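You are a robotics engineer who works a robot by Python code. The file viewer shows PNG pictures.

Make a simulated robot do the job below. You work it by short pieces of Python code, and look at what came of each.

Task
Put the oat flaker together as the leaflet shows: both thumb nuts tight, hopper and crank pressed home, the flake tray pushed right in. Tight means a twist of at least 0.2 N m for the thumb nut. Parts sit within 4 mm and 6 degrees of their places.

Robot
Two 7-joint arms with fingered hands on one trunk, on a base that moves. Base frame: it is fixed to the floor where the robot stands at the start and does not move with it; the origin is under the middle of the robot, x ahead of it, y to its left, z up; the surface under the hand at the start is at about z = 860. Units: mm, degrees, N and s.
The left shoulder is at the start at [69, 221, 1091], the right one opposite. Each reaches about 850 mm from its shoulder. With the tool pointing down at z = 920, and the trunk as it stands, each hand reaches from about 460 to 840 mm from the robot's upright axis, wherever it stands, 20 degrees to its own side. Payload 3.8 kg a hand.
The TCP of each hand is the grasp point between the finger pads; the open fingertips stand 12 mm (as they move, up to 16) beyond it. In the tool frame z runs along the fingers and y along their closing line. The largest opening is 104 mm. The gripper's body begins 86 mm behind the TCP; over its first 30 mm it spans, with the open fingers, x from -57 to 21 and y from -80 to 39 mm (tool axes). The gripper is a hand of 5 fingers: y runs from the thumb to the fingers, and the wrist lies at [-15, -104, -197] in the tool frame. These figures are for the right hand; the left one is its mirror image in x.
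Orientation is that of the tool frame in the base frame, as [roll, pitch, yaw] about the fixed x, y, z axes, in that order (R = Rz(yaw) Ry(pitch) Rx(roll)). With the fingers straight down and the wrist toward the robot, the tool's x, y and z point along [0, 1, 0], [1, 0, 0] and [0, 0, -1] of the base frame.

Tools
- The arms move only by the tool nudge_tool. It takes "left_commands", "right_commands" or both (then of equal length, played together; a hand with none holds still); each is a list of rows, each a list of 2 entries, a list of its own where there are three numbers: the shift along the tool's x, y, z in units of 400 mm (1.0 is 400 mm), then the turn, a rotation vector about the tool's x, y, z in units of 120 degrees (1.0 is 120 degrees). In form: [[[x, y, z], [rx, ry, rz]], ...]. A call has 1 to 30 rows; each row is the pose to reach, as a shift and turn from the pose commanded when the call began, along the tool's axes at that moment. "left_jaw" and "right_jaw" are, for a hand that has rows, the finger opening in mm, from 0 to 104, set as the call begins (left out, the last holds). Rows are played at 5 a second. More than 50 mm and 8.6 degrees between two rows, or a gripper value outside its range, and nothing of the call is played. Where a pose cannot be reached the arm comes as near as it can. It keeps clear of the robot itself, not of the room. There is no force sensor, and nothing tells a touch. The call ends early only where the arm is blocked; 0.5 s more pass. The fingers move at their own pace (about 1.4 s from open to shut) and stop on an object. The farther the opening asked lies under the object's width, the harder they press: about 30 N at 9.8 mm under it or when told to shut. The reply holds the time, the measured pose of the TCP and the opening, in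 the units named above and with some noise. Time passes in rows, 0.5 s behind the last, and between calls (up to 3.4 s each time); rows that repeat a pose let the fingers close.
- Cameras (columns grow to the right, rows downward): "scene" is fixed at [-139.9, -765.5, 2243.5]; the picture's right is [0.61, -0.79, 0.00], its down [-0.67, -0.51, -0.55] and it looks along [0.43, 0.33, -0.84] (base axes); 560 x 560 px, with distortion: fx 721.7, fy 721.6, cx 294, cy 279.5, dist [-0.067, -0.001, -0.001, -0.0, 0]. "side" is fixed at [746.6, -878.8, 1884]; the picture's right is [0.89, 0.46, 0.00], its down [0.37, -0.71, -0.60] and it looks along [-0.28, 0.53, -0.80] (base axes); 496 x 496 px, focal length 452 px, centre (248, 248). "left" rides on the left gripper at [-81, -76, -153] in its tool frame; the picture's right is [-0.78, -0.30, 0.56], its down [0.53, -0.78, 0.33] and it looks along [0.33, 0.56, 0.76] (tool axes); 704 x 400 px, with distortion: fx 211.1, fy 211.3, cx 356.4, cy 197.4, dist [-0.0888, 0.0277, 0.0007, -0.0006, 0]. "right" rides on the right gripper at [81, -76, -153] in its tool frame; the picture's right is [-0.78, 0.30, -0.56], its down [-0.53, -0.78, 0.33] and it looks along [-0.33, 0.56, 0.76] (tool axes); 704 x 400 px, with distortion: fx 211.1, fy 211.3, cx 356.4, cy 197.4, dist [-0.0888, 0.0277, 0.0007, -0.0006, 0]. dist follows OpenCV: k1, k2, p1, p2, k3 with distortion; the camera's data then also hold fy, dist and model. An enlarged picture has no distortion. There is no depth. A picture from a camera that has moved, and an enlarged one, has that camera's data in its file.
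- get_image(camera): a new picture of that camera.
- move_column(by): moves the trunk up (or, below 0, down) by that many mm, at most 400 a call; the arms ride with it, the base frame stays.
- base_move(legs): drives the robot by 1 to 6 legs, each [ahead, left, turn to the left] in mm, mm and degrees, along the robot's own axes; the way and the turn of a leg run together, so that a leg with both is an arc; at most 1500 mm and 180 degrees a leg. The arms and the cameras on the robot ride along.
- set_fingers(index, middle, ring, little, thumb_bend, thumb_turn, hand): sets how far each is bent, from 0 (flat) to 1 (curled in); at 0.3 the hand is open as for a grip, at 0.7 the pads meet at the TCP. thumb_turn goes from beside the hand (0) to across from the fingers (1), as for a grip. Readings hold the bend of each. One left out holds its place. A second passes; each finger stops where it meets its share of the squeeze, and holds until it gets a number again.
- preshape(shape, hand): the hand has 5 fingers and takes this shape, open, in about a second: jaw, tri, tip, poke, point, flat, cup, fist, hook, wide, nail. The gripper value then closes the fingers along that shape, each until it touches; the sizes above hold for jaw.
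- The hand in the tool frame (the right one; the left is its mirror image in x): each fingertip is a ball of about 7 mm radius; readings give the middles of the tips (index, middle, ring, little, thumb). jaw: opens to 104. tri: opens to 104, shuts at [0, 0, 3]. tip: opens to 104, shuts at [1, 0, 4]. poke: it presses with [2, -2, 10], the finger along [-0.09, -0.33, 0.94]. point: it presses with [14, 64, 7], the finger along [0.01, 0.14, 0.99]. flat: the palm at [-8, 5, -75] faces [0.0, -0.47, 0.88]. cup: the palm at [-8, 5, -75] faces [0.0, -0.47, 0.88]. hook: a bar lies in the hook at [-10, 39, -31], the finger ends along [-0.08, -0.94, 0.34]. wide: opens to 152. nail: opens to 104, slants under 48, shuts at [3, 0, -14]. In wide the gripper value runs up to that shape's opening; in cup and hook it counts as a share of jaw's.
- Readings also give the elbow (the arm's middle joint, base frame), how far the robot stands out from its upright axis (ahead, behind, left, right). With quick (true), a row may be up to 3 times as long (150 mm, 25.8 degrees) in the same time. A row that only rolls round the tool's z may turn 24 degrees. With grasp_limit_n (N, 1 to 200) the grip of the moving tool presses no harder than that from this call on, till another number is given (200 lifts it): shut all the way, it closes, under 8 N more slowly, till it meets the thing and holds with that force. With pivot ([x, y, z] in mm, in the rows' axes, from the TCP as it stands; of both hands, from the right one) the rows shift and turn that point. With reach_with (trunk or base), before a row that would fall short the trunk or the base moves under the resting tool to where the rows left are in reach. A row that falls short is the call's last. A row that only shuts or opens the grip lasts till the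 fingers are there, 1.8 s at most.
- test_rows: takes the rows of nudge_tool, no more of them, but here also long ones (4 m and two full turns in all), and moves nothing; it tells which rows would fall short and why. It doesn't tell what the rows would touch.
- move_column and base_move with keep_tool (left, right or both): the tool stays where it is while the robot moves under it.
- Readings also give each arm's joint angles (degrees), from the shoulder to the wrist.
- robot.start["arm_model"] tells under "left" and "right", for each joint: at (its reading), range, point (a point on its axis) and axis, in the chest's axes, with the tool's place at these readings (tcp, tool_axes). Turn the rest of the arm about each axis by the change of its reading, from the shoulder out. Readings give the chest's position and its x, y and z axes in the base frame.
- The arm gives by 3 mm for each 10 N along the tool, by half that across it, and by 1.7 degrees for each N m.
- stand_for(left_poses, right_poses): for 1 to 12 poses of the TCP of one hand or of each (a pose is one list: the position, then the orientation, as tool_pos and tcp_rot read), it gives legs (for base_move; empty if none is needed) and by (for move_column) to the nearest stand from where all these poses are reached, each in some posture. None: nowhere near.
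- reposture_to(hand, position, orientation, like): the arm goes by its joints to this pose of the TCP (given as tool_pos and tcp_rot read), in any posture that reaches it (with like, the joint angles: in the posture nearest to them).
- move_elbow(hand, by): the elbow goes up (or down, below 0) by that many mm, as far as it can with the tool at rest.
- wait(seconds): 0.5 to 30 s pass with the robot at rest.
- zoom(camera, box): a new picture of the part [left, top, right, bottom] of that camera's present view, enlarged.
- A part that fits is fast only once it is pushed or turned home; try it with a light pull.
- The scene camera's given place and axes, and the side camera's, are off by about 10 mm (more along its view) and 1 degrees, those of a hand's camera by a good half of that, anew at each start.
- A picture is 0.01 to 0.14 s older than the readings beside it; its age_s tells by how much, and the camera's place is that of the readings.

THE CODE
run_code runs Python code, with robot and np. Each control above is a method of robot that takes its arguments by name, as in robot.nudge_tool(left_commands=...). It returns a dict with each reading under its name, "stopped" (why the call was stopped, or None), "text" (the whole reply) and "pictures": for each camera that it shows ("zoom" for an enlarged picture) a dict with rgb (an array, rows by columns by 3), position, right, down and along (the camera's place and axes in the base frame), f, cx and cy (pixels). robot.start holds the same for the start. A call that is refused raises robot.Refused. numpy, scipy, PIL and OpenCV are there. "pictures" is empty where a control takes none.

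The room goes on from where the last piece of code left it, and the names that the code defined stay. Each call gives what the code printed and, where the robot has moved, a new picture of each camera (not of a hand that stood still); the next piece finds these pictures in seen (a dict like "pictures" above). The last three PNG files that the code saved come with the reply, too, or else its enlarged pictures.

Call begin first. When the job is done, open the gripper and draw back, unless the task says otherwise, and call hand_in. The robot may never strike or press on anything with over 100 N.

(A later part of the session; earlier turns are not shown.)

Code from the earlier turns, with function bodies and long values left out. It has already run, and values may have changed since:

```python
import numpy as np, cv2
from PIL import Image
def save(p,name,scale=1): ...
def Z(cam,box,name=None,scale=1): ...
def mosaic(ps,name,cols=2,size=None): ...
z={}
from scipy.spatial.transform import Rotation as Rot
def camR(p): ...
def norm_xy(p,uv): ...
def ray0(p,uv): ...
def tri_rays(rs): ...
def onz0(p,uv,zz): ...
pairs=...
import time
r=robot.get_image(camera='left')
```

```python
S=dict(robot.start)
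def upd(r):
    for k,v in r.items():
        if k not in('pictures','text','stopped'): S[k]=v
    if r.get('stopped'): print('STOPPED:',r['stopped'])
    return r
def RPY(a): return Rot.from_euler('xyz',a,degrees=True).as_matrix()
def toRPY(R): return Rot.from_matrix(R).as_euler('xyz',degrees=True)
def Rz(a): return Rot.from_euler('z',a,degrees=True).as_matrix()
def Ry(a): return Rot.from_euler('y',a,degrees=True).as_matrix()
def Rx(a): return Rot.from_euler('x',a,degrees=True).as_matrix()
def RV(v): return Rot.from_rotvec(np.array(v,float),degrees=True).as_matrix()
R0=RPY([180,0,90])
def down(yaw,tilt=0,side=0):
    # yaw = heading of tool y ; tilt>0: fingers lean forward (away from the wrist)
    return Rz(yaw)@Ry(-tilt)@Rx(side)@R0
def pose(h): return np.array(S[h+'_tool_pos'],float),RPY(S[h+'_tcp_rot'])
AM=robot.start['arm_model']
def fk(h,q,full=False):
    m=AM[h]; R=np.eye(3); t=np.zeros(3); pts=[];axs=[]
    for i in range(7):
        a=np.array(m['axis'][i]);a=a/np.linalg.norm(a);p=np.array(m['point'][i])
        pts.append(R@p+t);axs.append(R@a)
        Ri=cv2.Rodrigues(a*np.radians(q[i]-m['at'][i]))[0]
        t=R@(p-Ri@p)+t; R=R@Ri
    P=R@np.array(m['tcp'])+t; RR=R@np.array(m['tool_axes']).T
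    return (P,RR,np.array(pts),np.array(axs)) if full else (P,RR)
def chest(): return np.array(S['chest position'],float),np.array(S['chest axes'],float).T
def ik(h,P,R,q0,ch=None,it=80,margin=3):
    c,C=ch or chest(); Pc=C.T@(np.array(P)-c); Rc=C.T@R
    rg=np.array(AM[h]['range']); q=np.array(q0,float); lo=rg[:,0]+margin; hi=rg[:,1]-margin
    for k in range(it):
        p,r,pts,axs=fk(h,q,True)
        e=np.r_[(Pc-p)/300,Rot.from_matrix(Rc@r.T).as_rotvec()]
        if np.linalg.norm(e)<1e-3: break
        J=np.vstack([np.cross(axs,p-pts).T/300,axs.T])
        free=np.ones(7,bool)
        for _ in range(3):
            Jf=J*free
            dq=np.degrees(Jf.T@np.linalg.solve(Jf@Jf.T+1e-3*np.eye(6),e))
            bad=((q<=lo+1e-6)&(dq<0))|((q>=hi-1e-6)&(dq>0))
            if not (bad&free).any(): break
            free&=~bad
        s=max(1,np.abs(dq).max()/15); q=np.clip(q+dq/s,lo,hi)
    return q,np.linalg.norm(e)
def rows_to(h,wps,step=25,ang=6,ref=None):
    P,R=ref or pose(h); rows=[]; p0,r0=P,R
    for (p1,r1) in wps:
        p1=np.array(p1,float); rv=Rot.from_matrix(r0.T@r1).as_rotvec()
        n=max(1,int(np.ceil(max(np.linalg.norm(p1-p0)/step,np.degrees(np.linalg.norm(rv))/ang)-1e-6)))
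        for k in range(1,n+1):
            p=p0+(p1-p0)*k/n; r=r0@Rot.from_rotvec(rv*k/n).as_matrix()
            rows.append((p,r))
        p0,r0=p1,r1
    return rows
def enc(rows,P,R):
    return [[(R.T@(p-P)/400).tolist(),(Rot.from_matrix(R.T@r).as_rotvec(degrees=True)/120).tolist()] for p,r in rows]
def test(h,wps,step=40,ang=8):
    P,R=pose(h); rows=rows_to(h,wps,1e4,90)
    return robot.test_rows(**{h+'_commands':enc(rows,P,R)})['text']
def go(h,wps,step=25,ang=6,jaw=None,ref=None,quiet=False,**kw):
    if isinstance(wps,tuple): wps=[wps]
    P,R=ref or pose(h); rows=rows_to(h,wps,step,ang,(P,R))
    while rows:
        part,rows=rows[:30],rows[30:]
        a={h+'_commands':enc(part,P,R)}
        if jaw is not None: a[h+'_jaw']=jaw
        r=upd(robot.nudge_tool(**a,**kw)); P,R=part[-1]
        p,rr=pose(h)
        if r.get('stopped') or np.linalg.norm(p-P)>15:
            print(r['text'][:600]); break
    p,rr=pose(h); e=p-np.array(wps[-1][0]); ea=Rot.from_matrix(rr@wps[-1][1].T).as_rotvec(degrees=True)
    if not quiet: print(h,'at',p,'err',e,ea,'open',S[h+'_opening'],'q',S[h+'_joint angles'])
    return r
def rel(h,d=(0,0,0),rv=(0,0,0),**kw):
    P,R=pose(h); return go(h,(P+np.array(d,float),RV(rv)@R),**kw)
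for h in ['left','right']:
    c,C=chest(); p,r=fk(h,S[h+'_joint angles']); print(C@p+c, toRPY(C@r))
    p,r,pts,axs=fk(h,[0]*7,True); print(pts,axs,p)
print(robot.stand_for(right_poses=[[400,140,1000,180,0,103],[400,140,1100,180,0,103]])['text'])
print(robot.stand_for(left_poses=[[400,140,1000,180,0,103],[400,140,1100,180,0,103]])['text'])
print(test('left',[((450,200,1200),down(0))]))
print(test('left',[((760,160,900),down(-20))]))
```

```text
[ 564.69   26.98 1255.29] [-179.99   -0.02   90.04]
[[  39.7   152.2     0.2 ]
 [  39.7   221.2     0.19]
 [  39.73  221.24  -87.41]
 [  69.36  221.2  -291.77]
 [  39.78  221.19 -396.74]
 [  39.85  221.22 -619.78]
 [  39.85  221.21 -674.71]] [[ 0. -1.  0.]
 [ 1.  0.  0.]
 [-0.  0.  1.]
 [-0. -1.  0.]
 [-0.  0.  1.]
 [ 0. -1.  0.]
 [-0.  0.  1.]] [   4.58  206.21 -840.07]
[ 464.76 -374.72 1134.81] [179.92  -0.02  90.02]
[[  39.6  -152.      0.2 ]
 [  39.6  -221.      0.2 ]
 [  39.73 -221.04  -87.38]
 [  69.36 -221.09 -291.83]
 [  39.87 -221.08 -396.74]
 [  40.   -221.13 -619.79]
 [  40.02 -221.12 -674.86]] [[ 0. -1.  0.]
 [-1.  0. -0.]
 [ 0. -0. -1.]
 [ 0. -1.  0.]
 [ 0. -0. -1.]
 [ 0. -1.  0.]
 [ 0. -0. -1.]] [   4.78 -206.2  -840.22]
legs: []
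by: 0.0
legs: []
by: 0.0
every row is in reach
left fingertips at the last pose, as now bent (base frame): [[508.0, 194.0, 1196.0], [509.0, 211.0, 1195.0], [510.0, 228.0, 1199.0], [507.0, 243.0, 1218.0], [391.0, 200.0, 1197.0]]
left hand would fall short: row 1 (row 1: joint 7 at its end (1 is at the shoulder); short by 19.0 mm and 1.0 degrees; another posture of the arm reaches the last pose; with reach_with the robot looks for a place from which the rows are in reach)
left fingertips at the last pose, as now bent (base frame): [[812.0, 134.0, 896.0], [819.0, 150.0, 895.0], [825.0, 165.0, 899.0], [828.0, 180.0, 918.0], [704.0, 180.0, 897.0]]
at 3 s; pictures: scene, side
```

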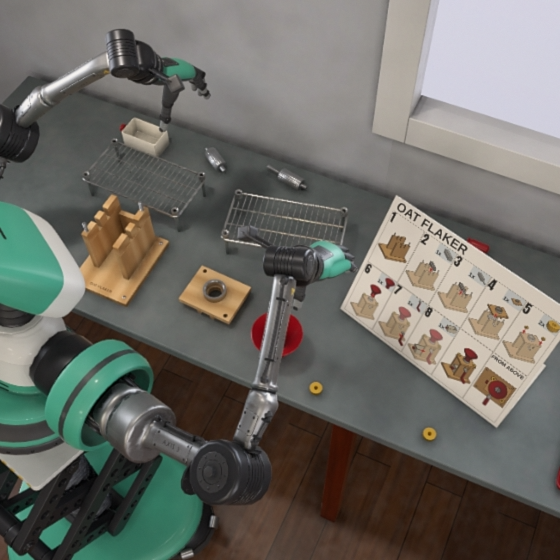

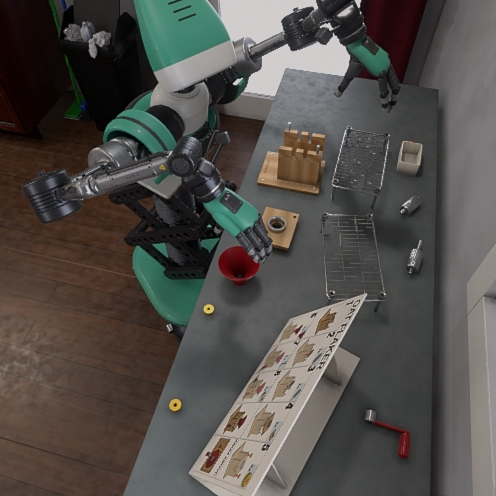

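```python
r=upd(robot.move_column(by=200)); print(r['text'])
rng=np.random.default_rng(0)
def margin_of(h,q):
    rg=np.array(AM[h]['range']); return np.minimum(q-rg[:,0],rg[:,1]-q)
def yawscan(h,P,ch=None,tilt=0,seeds=4):
    out=[]
    q0=np.array(AM['right']['at'])
    for yaw in range(-180,180,20):
        ok=False
        for s in range(seeds):
            rg=np.array(AM[h]['range']); qi=q0 if s==0 else rng.uniform(rg[:,0]*.7,rg[:,1]*.7)
            q,e=ik(h,P,down(yaw,tilt),qi,ch,it=40)
            if e<2e-3: ok=True;break
        out.append(yaw if ok else None)
    return [o for o in out if o is not None]
t=time.time()
for P in [(400,140,1000),(400,-200,1000),(500,-200,1000),(600,-200,1000),(500,-200,880),(600,-200,880),(700,-200,880),(800,-200,880),(817,-20,880)]:
    print(P,yawscan('right',P))
print(time.time()-t)
```

```text
time_s: 5.8
left_tool_pos: [564.2, 27.3, 1454.3]
left_tcp_rot: [179.8, 0.0, 90.0]
left_opening: 103.8
left_shape: jaw
left_bend: [0.3, 0.3, 0.3, 0.3, 0.3, 0.97]
left_fingertips: [[-5.9, 58.4, 2.9], [11.1, 59.5, 3.9], [27.7, 59.8, -0.8], [43.1, 57.1, -18.6], [0.6, -58.5, 2.2]]
left_joint angles: [125.5, 7.1, -80.9, 47.0, -98.1, 94.4, -140.7]
left_elbow: [256.8, 226.1, 1471.5]
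right_tool_pos: [465.6, -374.4, 1332.7]
right_tcp_rot: [179.8, 0.1, 90.0]
right_opening: 103.7
right_shape: jaw
right_bend: [0.3, 0.3, 0.3, 0.3, 0.3, 0.97]
right_fingertips: [[5.7, 57.9, 3.0], [-11.4, 58.7, 3.8], [-28.2, 59.8, -0.1], [-43.2, 56.8, -18.8], [0.1, -59.0, 1.7]]
right_joint angles: [-3.4, 117.1, 25.1, 99.7, 107.6, -68.0, 21.5]
right_elbow: [54.6, -475.7, 1446.4]
trunk travel left (down, up): [-375.0, 81.0]
robot x, y, heading: [-0.9, -2.0, -0.0]
stands out: [641.0, 316.0, 300.0, 550.0]
chest position: [-23.3, -0.7, 1302.0]
chest axes: [[0.9998, 0.0, -0.0208], [0.0, 1.0, 0.0002], [0.0208, -0.0002, 0.9998]]
(400, 140, 1000) [-60, -20, 0, 40, 60, 80, 100, 140, 160]
(400, -200, 1000) [-180, -140, -120, -100, -80, -40, -20, 0, 20, 40, 60, 80, 100, 120, 140, 160]
(500, -200, 1000) [-180, -80, -60, -40, -20, 0, 20, 40, 60, 80, 100, 120, 140, 160]
(600, -200, 1000) [-100, -80, -60, -40, -20, 0, 20, 40, 60, 80]
(500, -200, 880) [-160, -120, -100, -80, -60, -40, -20, 0, 20, 40, 60, 80, 100, 120, 140]
(600, -200, 880) [-80, -60, -40, -20, 0, 20, 40, 60]
(700, -200, 880) [0]
(800, -200, 880) []
(817, -20, 880) []
17.3538179397583
at 6 s; pictures: scene, right, left, side
```

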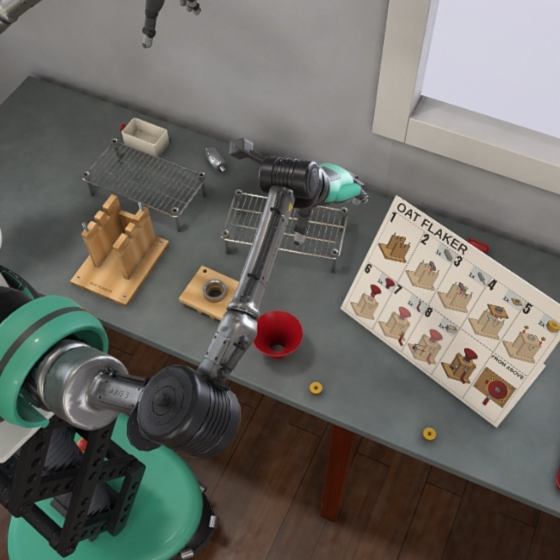

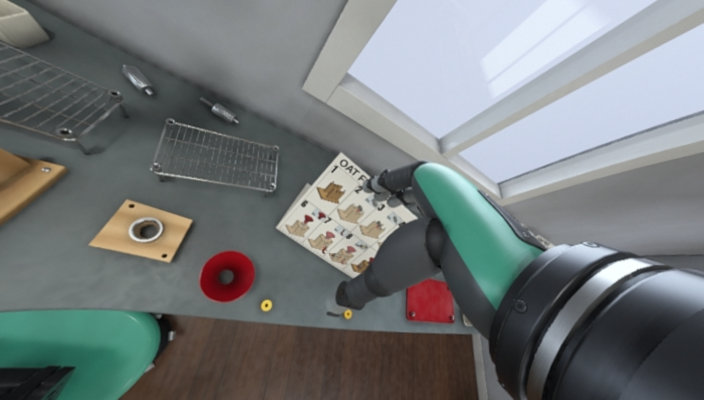

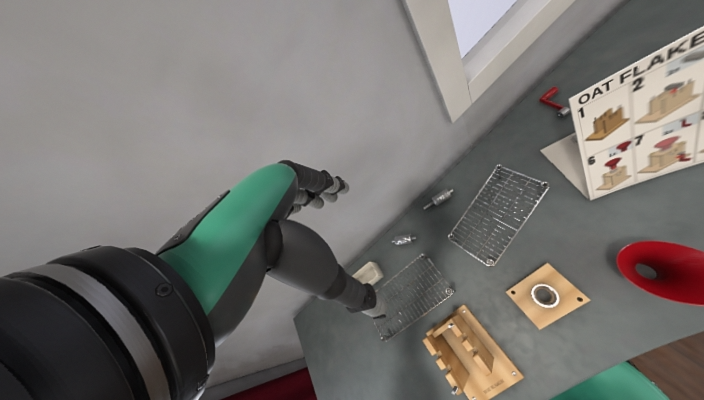

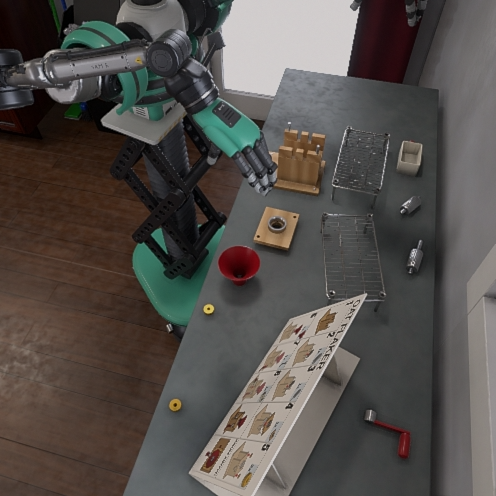

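```python
r=upd(robot.reposture_to(hand='left',position=[430,420,1330],orientation=[180,0,90],like=[-3.4,117.1,25.1,99.7,107.6,-68.0,21.5])); print(r['text'])
sc=robot.get_image(camera='scene')['pictures']['scene']; si=robot.get_image(camera='side')['pictures']['side']
for k,(a,b) in {'leafTL':((396,196),(366,294)),'leafBR':((496,427),(190,474)),'rk2_NL':((225,233),(324,215)),'rk2_FL':((239,192),(372,217)),'rk2_FR':((345,210),(382,292)),'rk2_NR':((337,249),(331,293)),
  'rk1_NR':((175,210),(335,187)),'rk1_FR':((202,175),(378,190)),'rk1_FL':((115,141),(387,135)),'crankend':((470,239),(410,434))}.items():
    print(k,*tri_rays([ray0(sc,a),ray0(si,b)]))
for uv in [(438,90),(432,490),(285,70),(124,494)]: print(uv,onz0(si,uv,848))
for uv in [(370,416),(403,455),(366,416)]: print(uv,onz0(si,uv,862))
save(sc,'a.png',2); save(si,'b.png',2)
```

```text
time_s: 12.7
left_tool_pos: [429.6, 418.7, 1328.9]
left_tcp_rot: [179.8, 0.0, 90.1]
left_opening: 103.7
left_shape: jaw
left_bend: [0.3, 0.3, 0.3, 0.3, 0.3, 0.97]
left_fingertips: [[-6.5, 58.6, 3.4], [11.1, 59.5, 3.9], [27.7, 59.8, -0.8], [43.1, 57.1, -18.6], [0.6, -58.5, 2.2]]
left_joint angles: [10.3, 105.9, 17.2, 102.1, 101.6, -75.9, 16.9]
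left_elbow: [28.8, 500.8, 1398.1]
right_tool_pos: [465.2, -373.8, 1334.5]
right_tcp_rot: [179.9, 0.1, 90.0]
right_opening: 103.8
right_shape: jaw
right_bend: [0.3, 0.3, 0.3, 0.3, 0.3, 0.97]
right_fingertips: [[5.7, 57.9, 3.0], [-11.4, 58.7, 3.8], [-28.2, 59.8, -0.1], [-43.2, 56.8, -18.8], [0.1, -59.0, 1.7]]
right_joint angles: [-4.0, 116.7, 25.7, 99.8, 107.1, -68.3, 21.7]
right_elbow: [55.1, -478.4, 1443.1]
trunk travel left (down, up): [-375.0, 81.0]
robot x, y, heading: [-0.9, -2.0, -0.0]
stands out: [540.0, 316.0, 568.0, 551.0]
chest position: [-24.3, 0.2, 1304.0]
chest axes: [[0.9998, 0.0, -0.0191], [0.0, 1.0, 0.0001], [0.0191, -0.0001, 0.9998]]
leafTL [ 736.47 -356.25 1110.92] [1.428144364870967, 1.428144364870976]
leafBR [ 550.31 -763.2   844.73] [2.186401798632471, 2.1864017986326707]
rk2_NL [547.   -43.16 932.3 ] [1.0460365088009895, 1.0460365088010537]
rk2_FL [666.52  16.96 923.48] [3.6510306512190875, 3.6510306512191493]
rk2_FR [ 765.8  -219.39  937.75] [5.061594537903274, 5.061594537903258]
rk2_NR [ 658.58 -275.71  940.97] [0.461496144301977, 0.4614961443019101]
rk1_NR [532.13  97.36 915.82] [4.409788024600954, 4.409788024600959]
rk1_FR [649.35 118.21 930.69] [3.971365872202587, 3.971365872202467]
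rk1_FL [598.92 362.78 936.86] [4.319381029297397, 4.31938102929758]
crankend [ 934.2  -476.52  850.2 ] [1.7699193488835545, 1.7699193488835818]
(438, 90) [681.11 842.78 848.  ]
(432, 490) [1005.02 -560.9   848.  ]
(285, 70) [ 93.41 691.66 848.  ]
(124, 494) [ 451.34 -859.67  848.  ]
(370, 416) [ 843.85 -482.91  862.  ]
(403, 455) [ 931.17 -527.85  862.  ]
(366, 416) [ 836.01 -487.03  862.  ]
at 13 s; pictures: scene, left, side, a.png, b.png
```

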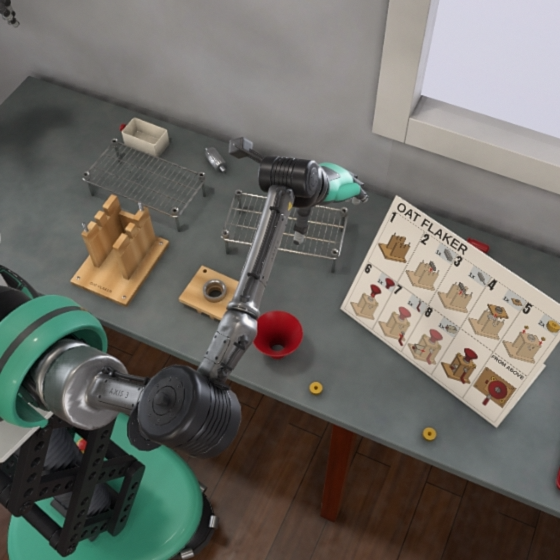

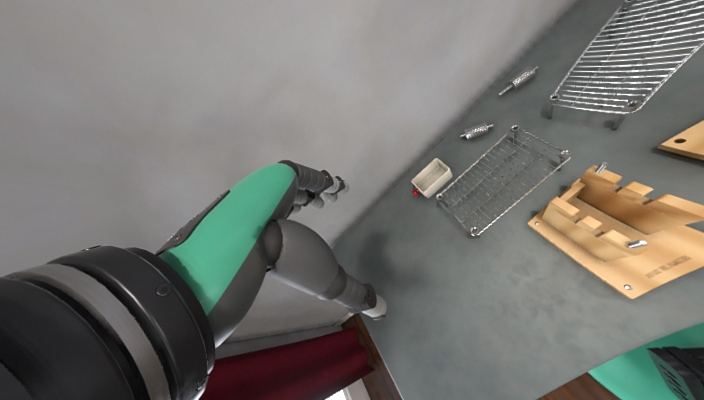

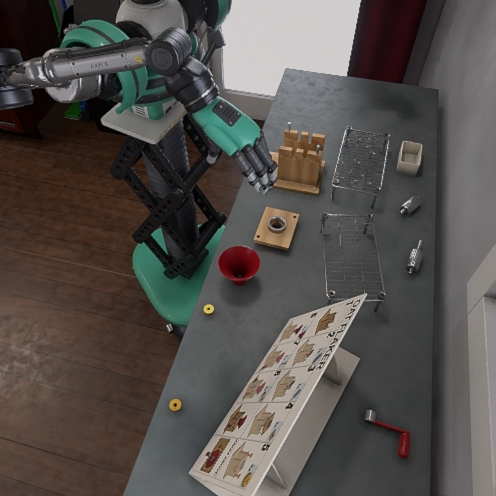

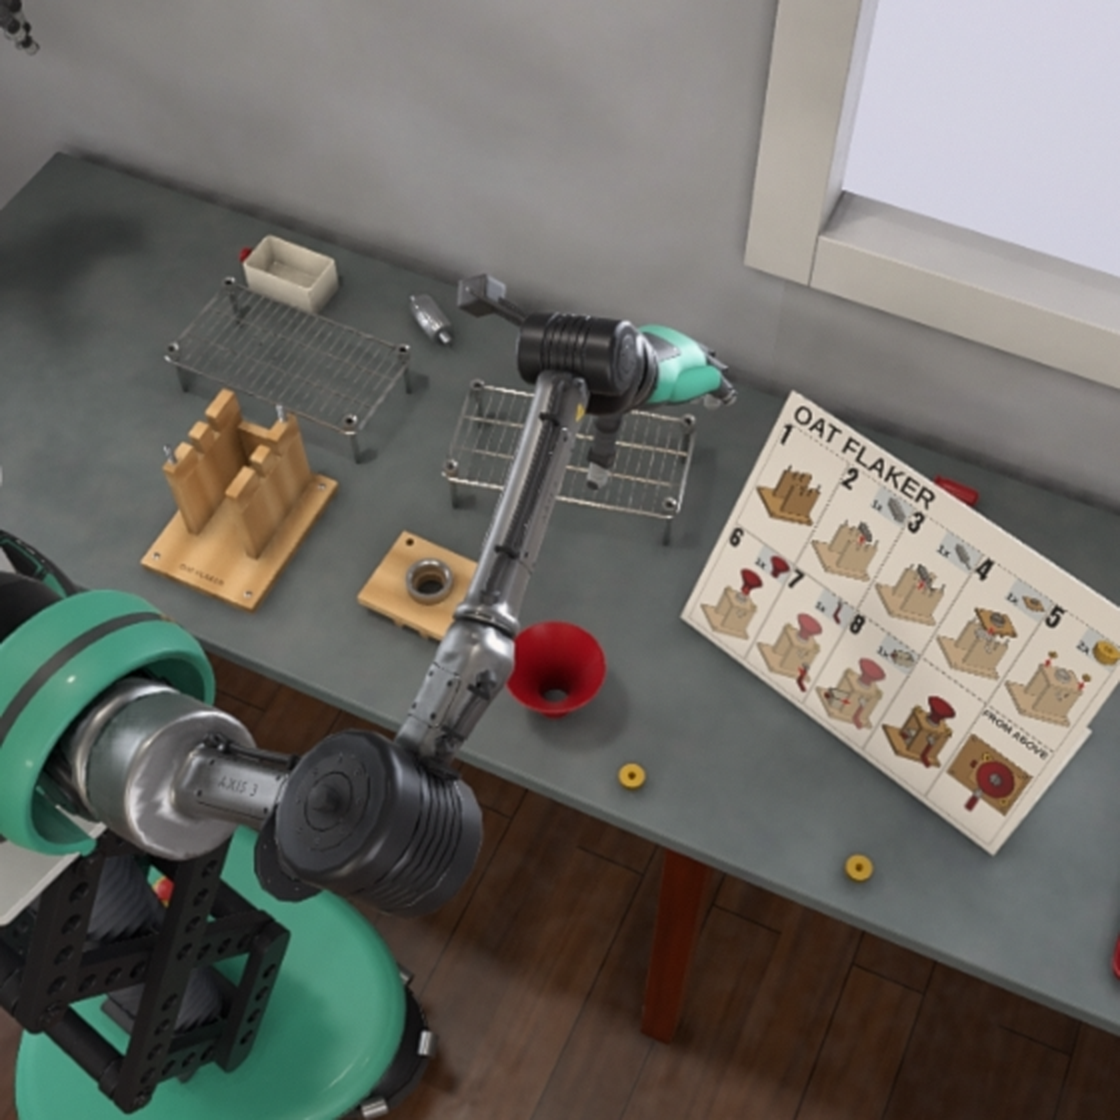

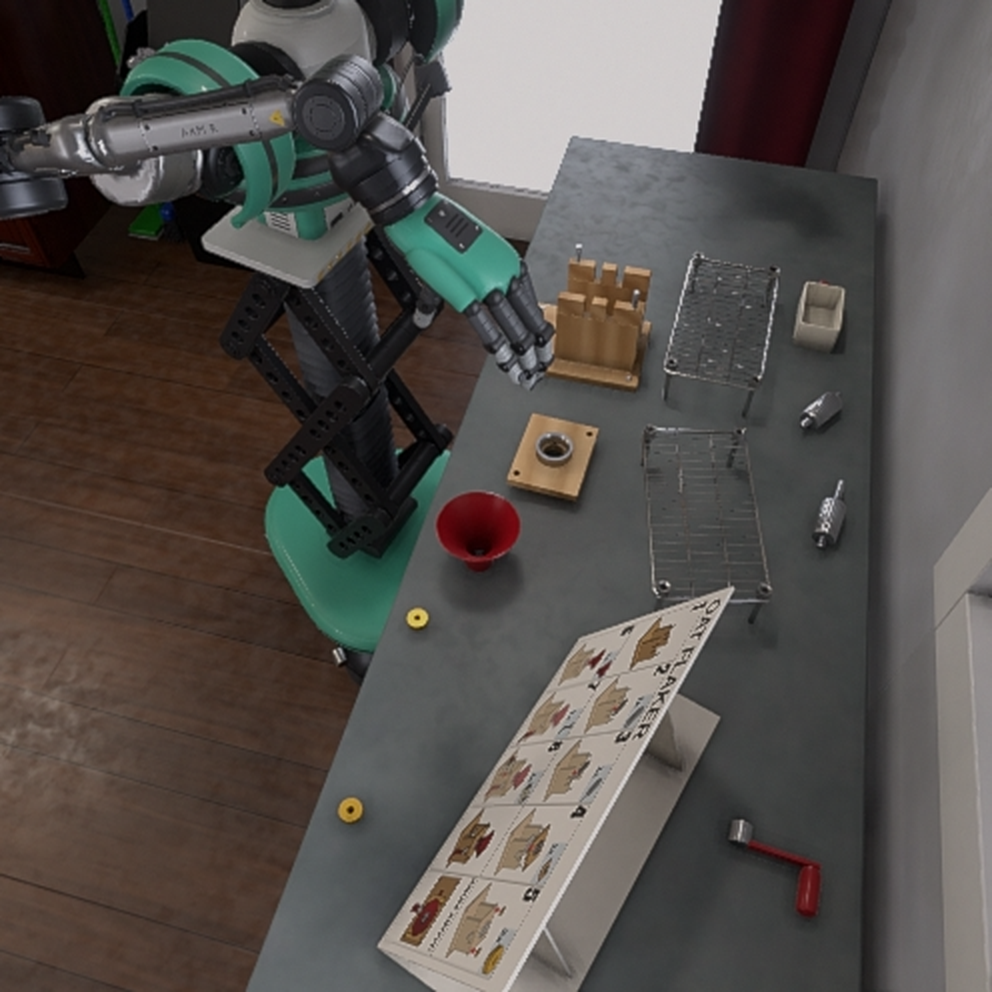

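```python
CAL={c:np.zeros(6) for c in ['scene','side','left','right']}
def cam_true(p,cal=None):
    d=(cal if cal is not None else CAL)[p['cam']]; R=camR(p)
    return np.array(p['position'],float)+R@d[:3], R@RV(d[3:])
def proj(p,X,cal=None):
    o,R=cam_true(p,cal); X=np.array(X,float); one=X.ndim==1
    Y=(X.reshape(-1,3)-o)@R; x=Y[:,0]/Y[:,2]; y=Y[:,1]/Y[:,2]
    if p.get('dist') is not None:
        k1,k2,p1,p2,k3=p['dist']; r2=x*x+y*y; g=1+k1*r2+k2*r2*r2+k3*r2**3
        x,y=x*g+2*p1*x*y+p2*(r2+2*x*x), y*g+p1*(r2+2*y*y)+2*p2*x*y
    uv=np.stack([x*p['f']+p['cx'],y*p.get('fy',p['f'])+p['cy']],1)
    uv[Y[:,2]<=0]=-1e5
    return uv[0] if one else uv
def ray(p,uv,cal=None):
    o,R=cam_true(p,cal); n=norm_xy(p,uv)[0]; d=R@np.array([n[0],n[1],1]); return o,d/np.linalg.norm(d)
def onz(p,uv,zz):
    o,d=ray(p,uv); return o+d*(zz-o[2])/d[2]
def tri(*obs): return tri_rays([ray(p,uv) for p,uv in obs])
def tag(p,cam):
    p['cam']=cam
    p['tcp']={h:pose(h) for h in ('left','right')}
    return p
def G(cam): return tag(robot.get_image(camera=cam)['pictures'][cam],cam)
def Z(cam,box,name=None,scale=1):
    p=tag(robot.zoom(camera=cam,box=[int(round(b)) for b in box])['pictures']['zoom'],cam)
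    if name: save(p,name,scale)
    return p
def ZP(cam,X,k=6,g=None):
    g=g or G(cam); H,W=g['rgb'].shape[:2]; u,v=proj(g,X)
    if not(0<=u<W and 0<=v<H): return None
    w,h=W/k,H/k; l=min(max(u-w/2,0),W-w); t=min(max(v-h/2,0),H-h)
    return Z(cam,[l,t,l+w,t+h])
for k in z: z[k]['cam']={'sc':'scene','si':'side','r_':'right'}[k[:2]]
LM0={'nut1':(390.7,-417.7,876),'nut2':(448,-661,874),'plate':(440,-105,900),'hop':(385,-300,945),'studFL':(336.6,165.8,1037),'studBR':(452.6,111,1036),
 'scrFR':(305,56,882),'scrBR':(467,94.5,882),'leaf':(630,-480,1000),'rk2NL':(547,-43,942),'rk2NR':(640,-280,945),'rk1NR':(532,97,935),'rollB':(817,-20,876),'rollA':(750,160,876)}
views=[]
def collect(cam='right'):
    robot.wait(seconds=0.5) ; upd(robot.wait(seconds=0.5))
    g=G(cam); v={'full':g}
    for k,X in LM0.items():
        p=ZP(cam,X,{'leaf':2.5,'plate':4,'hop':4}.get(k,6),g)
        if p is not None: v[k]=p
    views.append(v); print(len(views)-1,list(v))
cal_poses=[((465,-374,1200),down(0)),((450,-250,1080),down(0)),((450,-250,1080),down(45)),((450,-200,1120),down(90))]
print(test('right',cal_poses))
t=time.time()
for w in cal_poses:
    go('right',w); collect()
print(time.time()-t)
mosaic([v['full'] for v in views],'a.png')
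```

```text
every row is in reach
right fingertips at the last pose, as now bent (base frame): [[443.0, -142.0, 1118.0], [460.0, -141.0, 1117.0], [477.0, -141.0, 1121.0], [492.0, -143.0, 1140.0], [449.0, -259.0, 1119.0]]
right at [ 464.5 -373.1 1199.7] err [-0.5  0.9 -0.3] [-0.1 -0.1  0. ] open 103.8 q [-3.8, 104.2, 13.0, 112.7, 88.5, -58.6, 29.9]
0 ['full', 'nut1', 'nut2', 'plate', 'hop', 'leaf', 'rk2NL', 'rk2NR', 'rollB', 'rollA']
right at [ 449.7 -251.5 1081.6] err [-0.3 -1.5  1.6] [ 0.2  0.4 -0.1] open 103.8 q [-32.3, 121.0, 21.6, 126.4, 63.2, -43.8, 72.7]
1 ['full', 'nut1', 'nut2', 'plate', 'hop', 'scrBR', 'leaf', 'rk2NL', 'rk2NR', 'rk1NR', 'rollB', 'rollA']
right at [ 448.8 -249.2 1077.8] err [-1.2  0.8 -2.2] [-0.21 -0.35  0.3 ] open 103.8 q [-38.3, 112.3, 27.1, 114.1, 111.3, -34.0, -17.7]
2 ['full', 'nut1', 'plate', 'hop', 'scrFR', 'scrBR', 'leaf', 'rk2NL', 'rk2NR', 'rk1NR', 'rollB', 'rollA']
right at [ 449.5 -199.5 1120.7] err [-0.5  0.5  0.7] [ 0.2 -0.2 -0.1] open 103.8 q [-56.8, 123.6, 50.7, 96.5, 142.0, -60.3, -71.3]
3 ['full', 'plate', 'hop', 'studFL', 'studBR', 'scrFR', 'scrBR', 'rk2NL', 'rk2NR', 'rk1NR', 'rollB', 'rollA']
85.37973308563232
at 25 s; pictures: scene, right, side, a.png
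```

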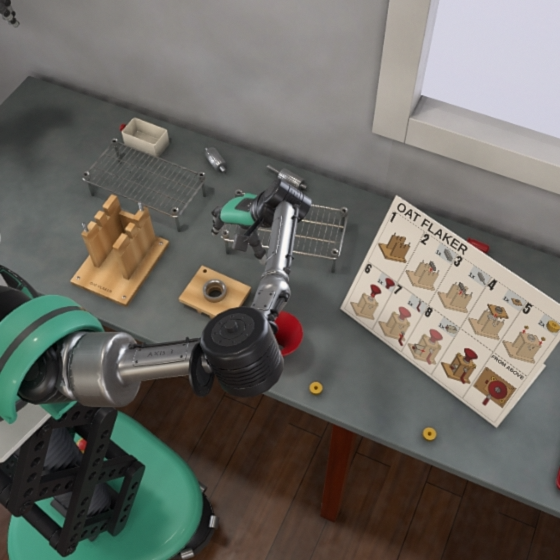

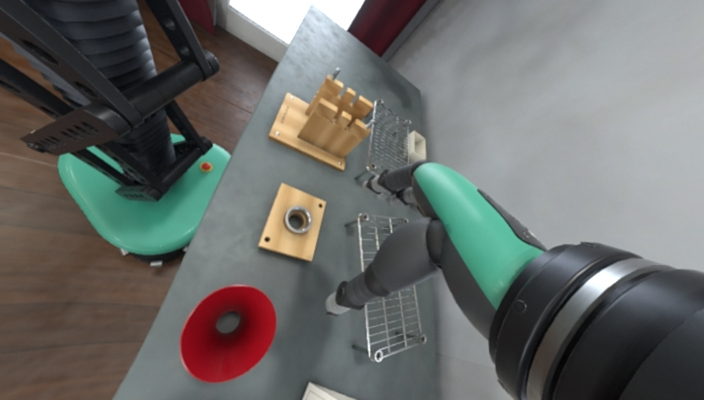

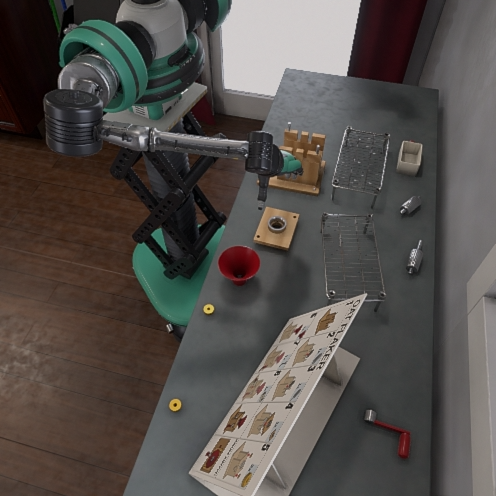

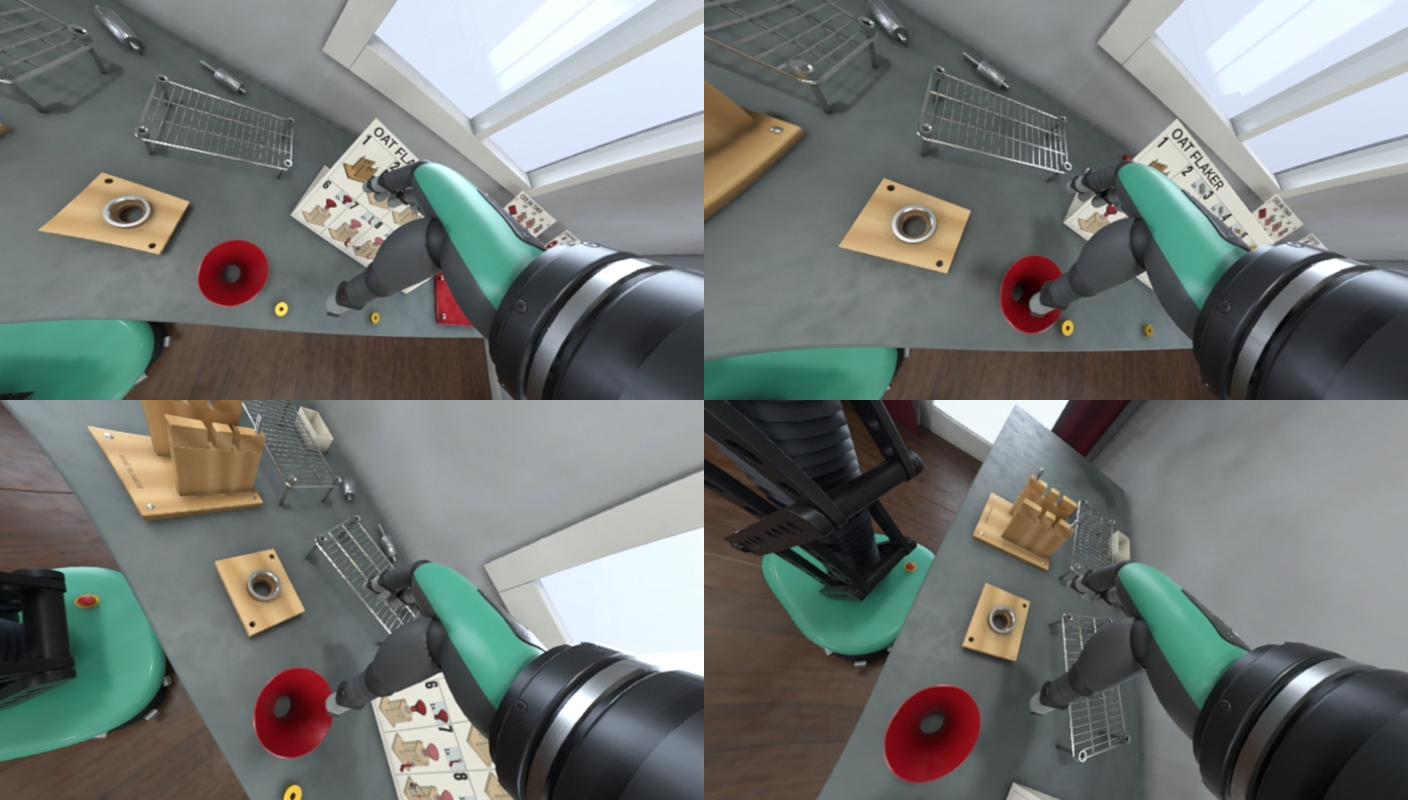

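```python
cal_poses=[((460,20,1140),down(80)),((480,60,1140),down(30,15)),((560,-60,1080),down(30,-5,-15)),((420,-120,1030),down(50,-10,10)),((400,-420,1030),down(20)),((420,-480,1080),down(-40,10))]
print(test('right',cal_poses))
```

```text
right hand would fall short: row 1, 2, 3, 4 (row 1: joint 1, 2 at its end (1 is at the shoulder); short by 16.0 mm and 1.0 degrees; another posture of the arm reaches the last pose; with reach_with the robot looks for a place from which the rows are in reach)
right fingertips at the last pose, as now bent (base frame): [[470.0, -513.0, 1089.0], [460.0, -527.0, 1088.0], [449.0, -539.0, 1092.0], [435.0, -547.0, 1110.0], [377.0, -444.0, 1070.0]]
at 25 s; pictures: scene, side
```

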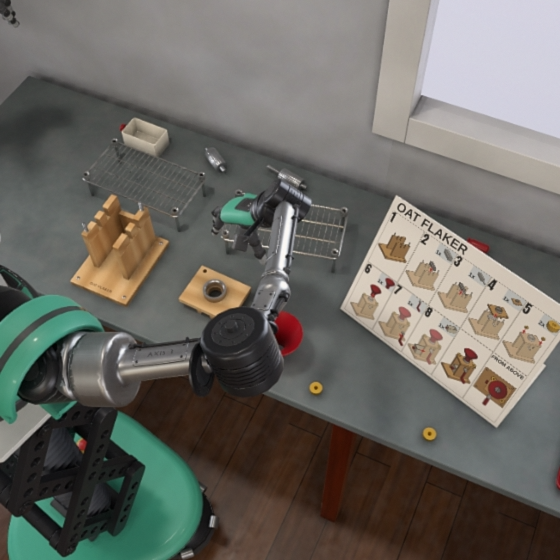

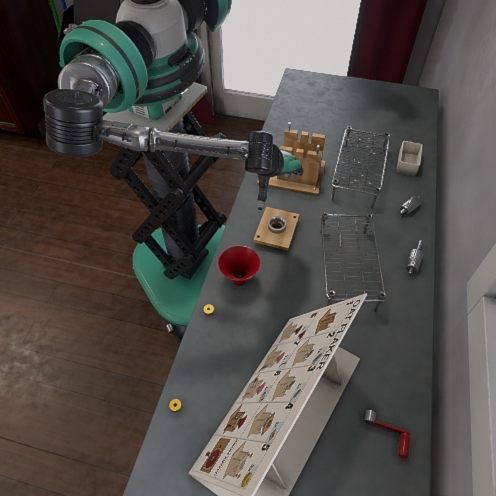

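```python
cal_poses=[((400,-420,1030),down(20)),((420,-480,1080),down(-40,10))]
print(test('right',cal_poses))
for w in cal_poses:
    go('right',w); collect()
go('right',((480,-300,1230),down(0)))
def base_pose(): return np.array(S['robot x, y, heading'],float)
def base_to(x,y,th,**kw):
    bx,by,bt=base_pose(); d=Rz(bt).T@np.array([x-bx,y-by,0]); dt=th-bt
    legs=[[float(d[0]),float(d[1]),0.0]]
    if abs(dt)>0.3: legs.append([0,0,float(dt)])
    r=upd(robot.base_move(legs=legs,**kw)); print('base',base_pose(),S['stands out'],'R',S['right_tool_pos'],'L',S['left_tool_pos']); return r
mosaic([v['full'] for v in views[4:]],'a.png')
```

```text
every row is in reach
right fingertips at the last pose, as now bent (base frame): [[470.0, -513.0, 1089.0], [460.0, -527.0, 1088.0], [449.0, -539.0, 1092.0], [435.0, -547.0, 1110.0], [377.0, -444.0, 1070.0]]
right at [ 401.4 -421.  1032.1] err [ 1.4 -1.   2.1] [-0.14  0.38  0.  ] open 103.8 q [-44.3, 72.5, 41.2, 113.3, 83.1, -53.8, -10.8]
4 ['full', 'nut1', 'nut2', 'plate', 'hop', 'leaf', 'rk2NR', 'rollB']
right at [ 420.  -480.2 1078.4] err [ 0.  -0.2 -1.6] [ 0.09 -0.21 -0.  ] open 103.8 q [-36.5, 72.8, 35.4, 124.0, 34.0, -73.9, 67.7]
5 ['full', 'nut1', 'nut2', 'leaf', 'rk2NR']
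right at [ 478.  -300.3 1231.1] err [-2.  -0.3  1.1] [-0.   0.2  0.1] open 103.8 q [-30.6, 110.2, 45.4, 113.3, 87.2, -64.8, 41.3]
at 35 s; pictures: scene, right, side, a.png
```

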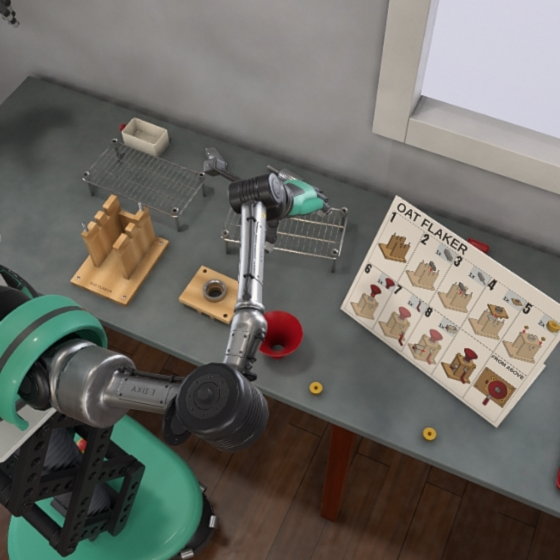

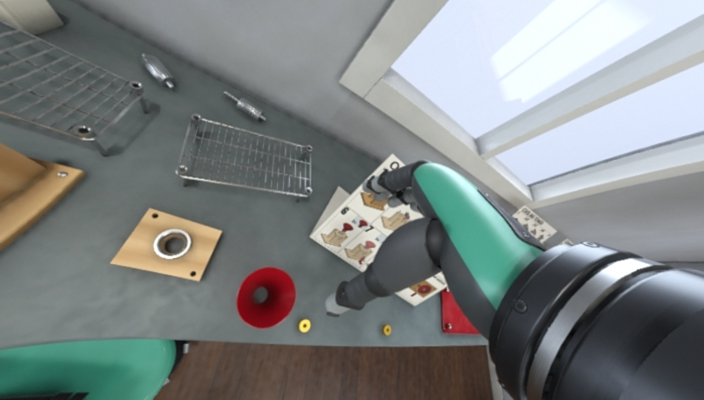

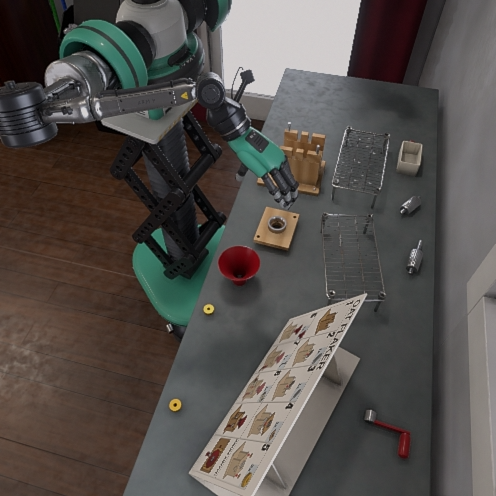

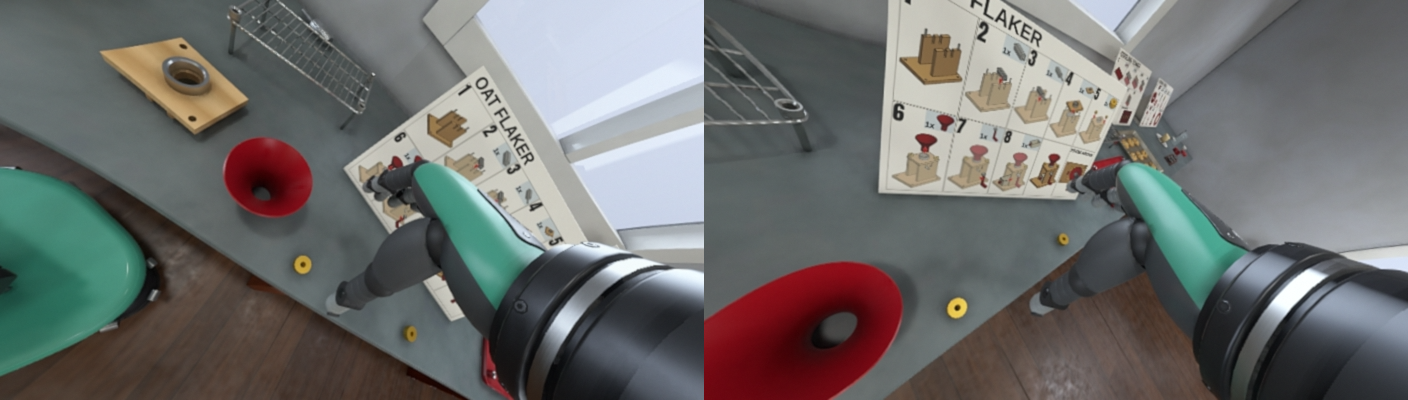

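```python
go('right',((400,-450,1300),down(-20)))
fixed={}
for cam in ['scene','side']:
    g=G(cam); v={'full':g}
    for k,X in LM0.items():
        p=ZP(cam,X,{'leaf':2.5}.get(k,6),g)
        if p is not None: v[k]=p
    fixed[cam]=v
def rectify(p,C,half,res=0.25,ex=(1,0,0),ey=(0,1,0),cal=None):
    # picture of the plane through C ; columns along -ey , rows along -ex  (seen from above, ahead = up)
    n=int(2*half/res); s=(np.arange(n)+0.5)*res-half
    A,B=np.meshgrid(s,s); X=np.array(C,float)-B[...,None]*np.array(ex,float)-A[...,None]*np.array(ey,float)
    uv=proj(p,X.reshape(-1,3),cal).reshape(n,n,2).astype(np.float32)-0.5
    return cv2.remap(np.asarray(p['rgb']).astype(np.uint8),uv[...,0],uv[...,1],cv2.INTER_CUBIC)
allv=views+[fixed['scene'],fixed['side']]
mosaic([rectify(v['plate'],(440,-105,895),90,0.45) for v in allv if 'plate' in v],'a.png',4)
mosaic([rectify(v[k],LM0[k],35,0.35) if k in v else np.zeros((200,200,3)) for k in ['nut1','nut2','rk2NL','rk2NR','scrBR'] for v in allv],'b.png',8)
```

```text
right at [ 401.3 -449.6 1300.9] err [1.3 0.4 0.9] [-0.03 -0.09  0.  ] open 103.8 q [-12.2, 88.6, 48.2, 111.3, 77.7, -94.0, 36.2]
at 37 s; pictures: scene, right, side, a.png, b.png
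```

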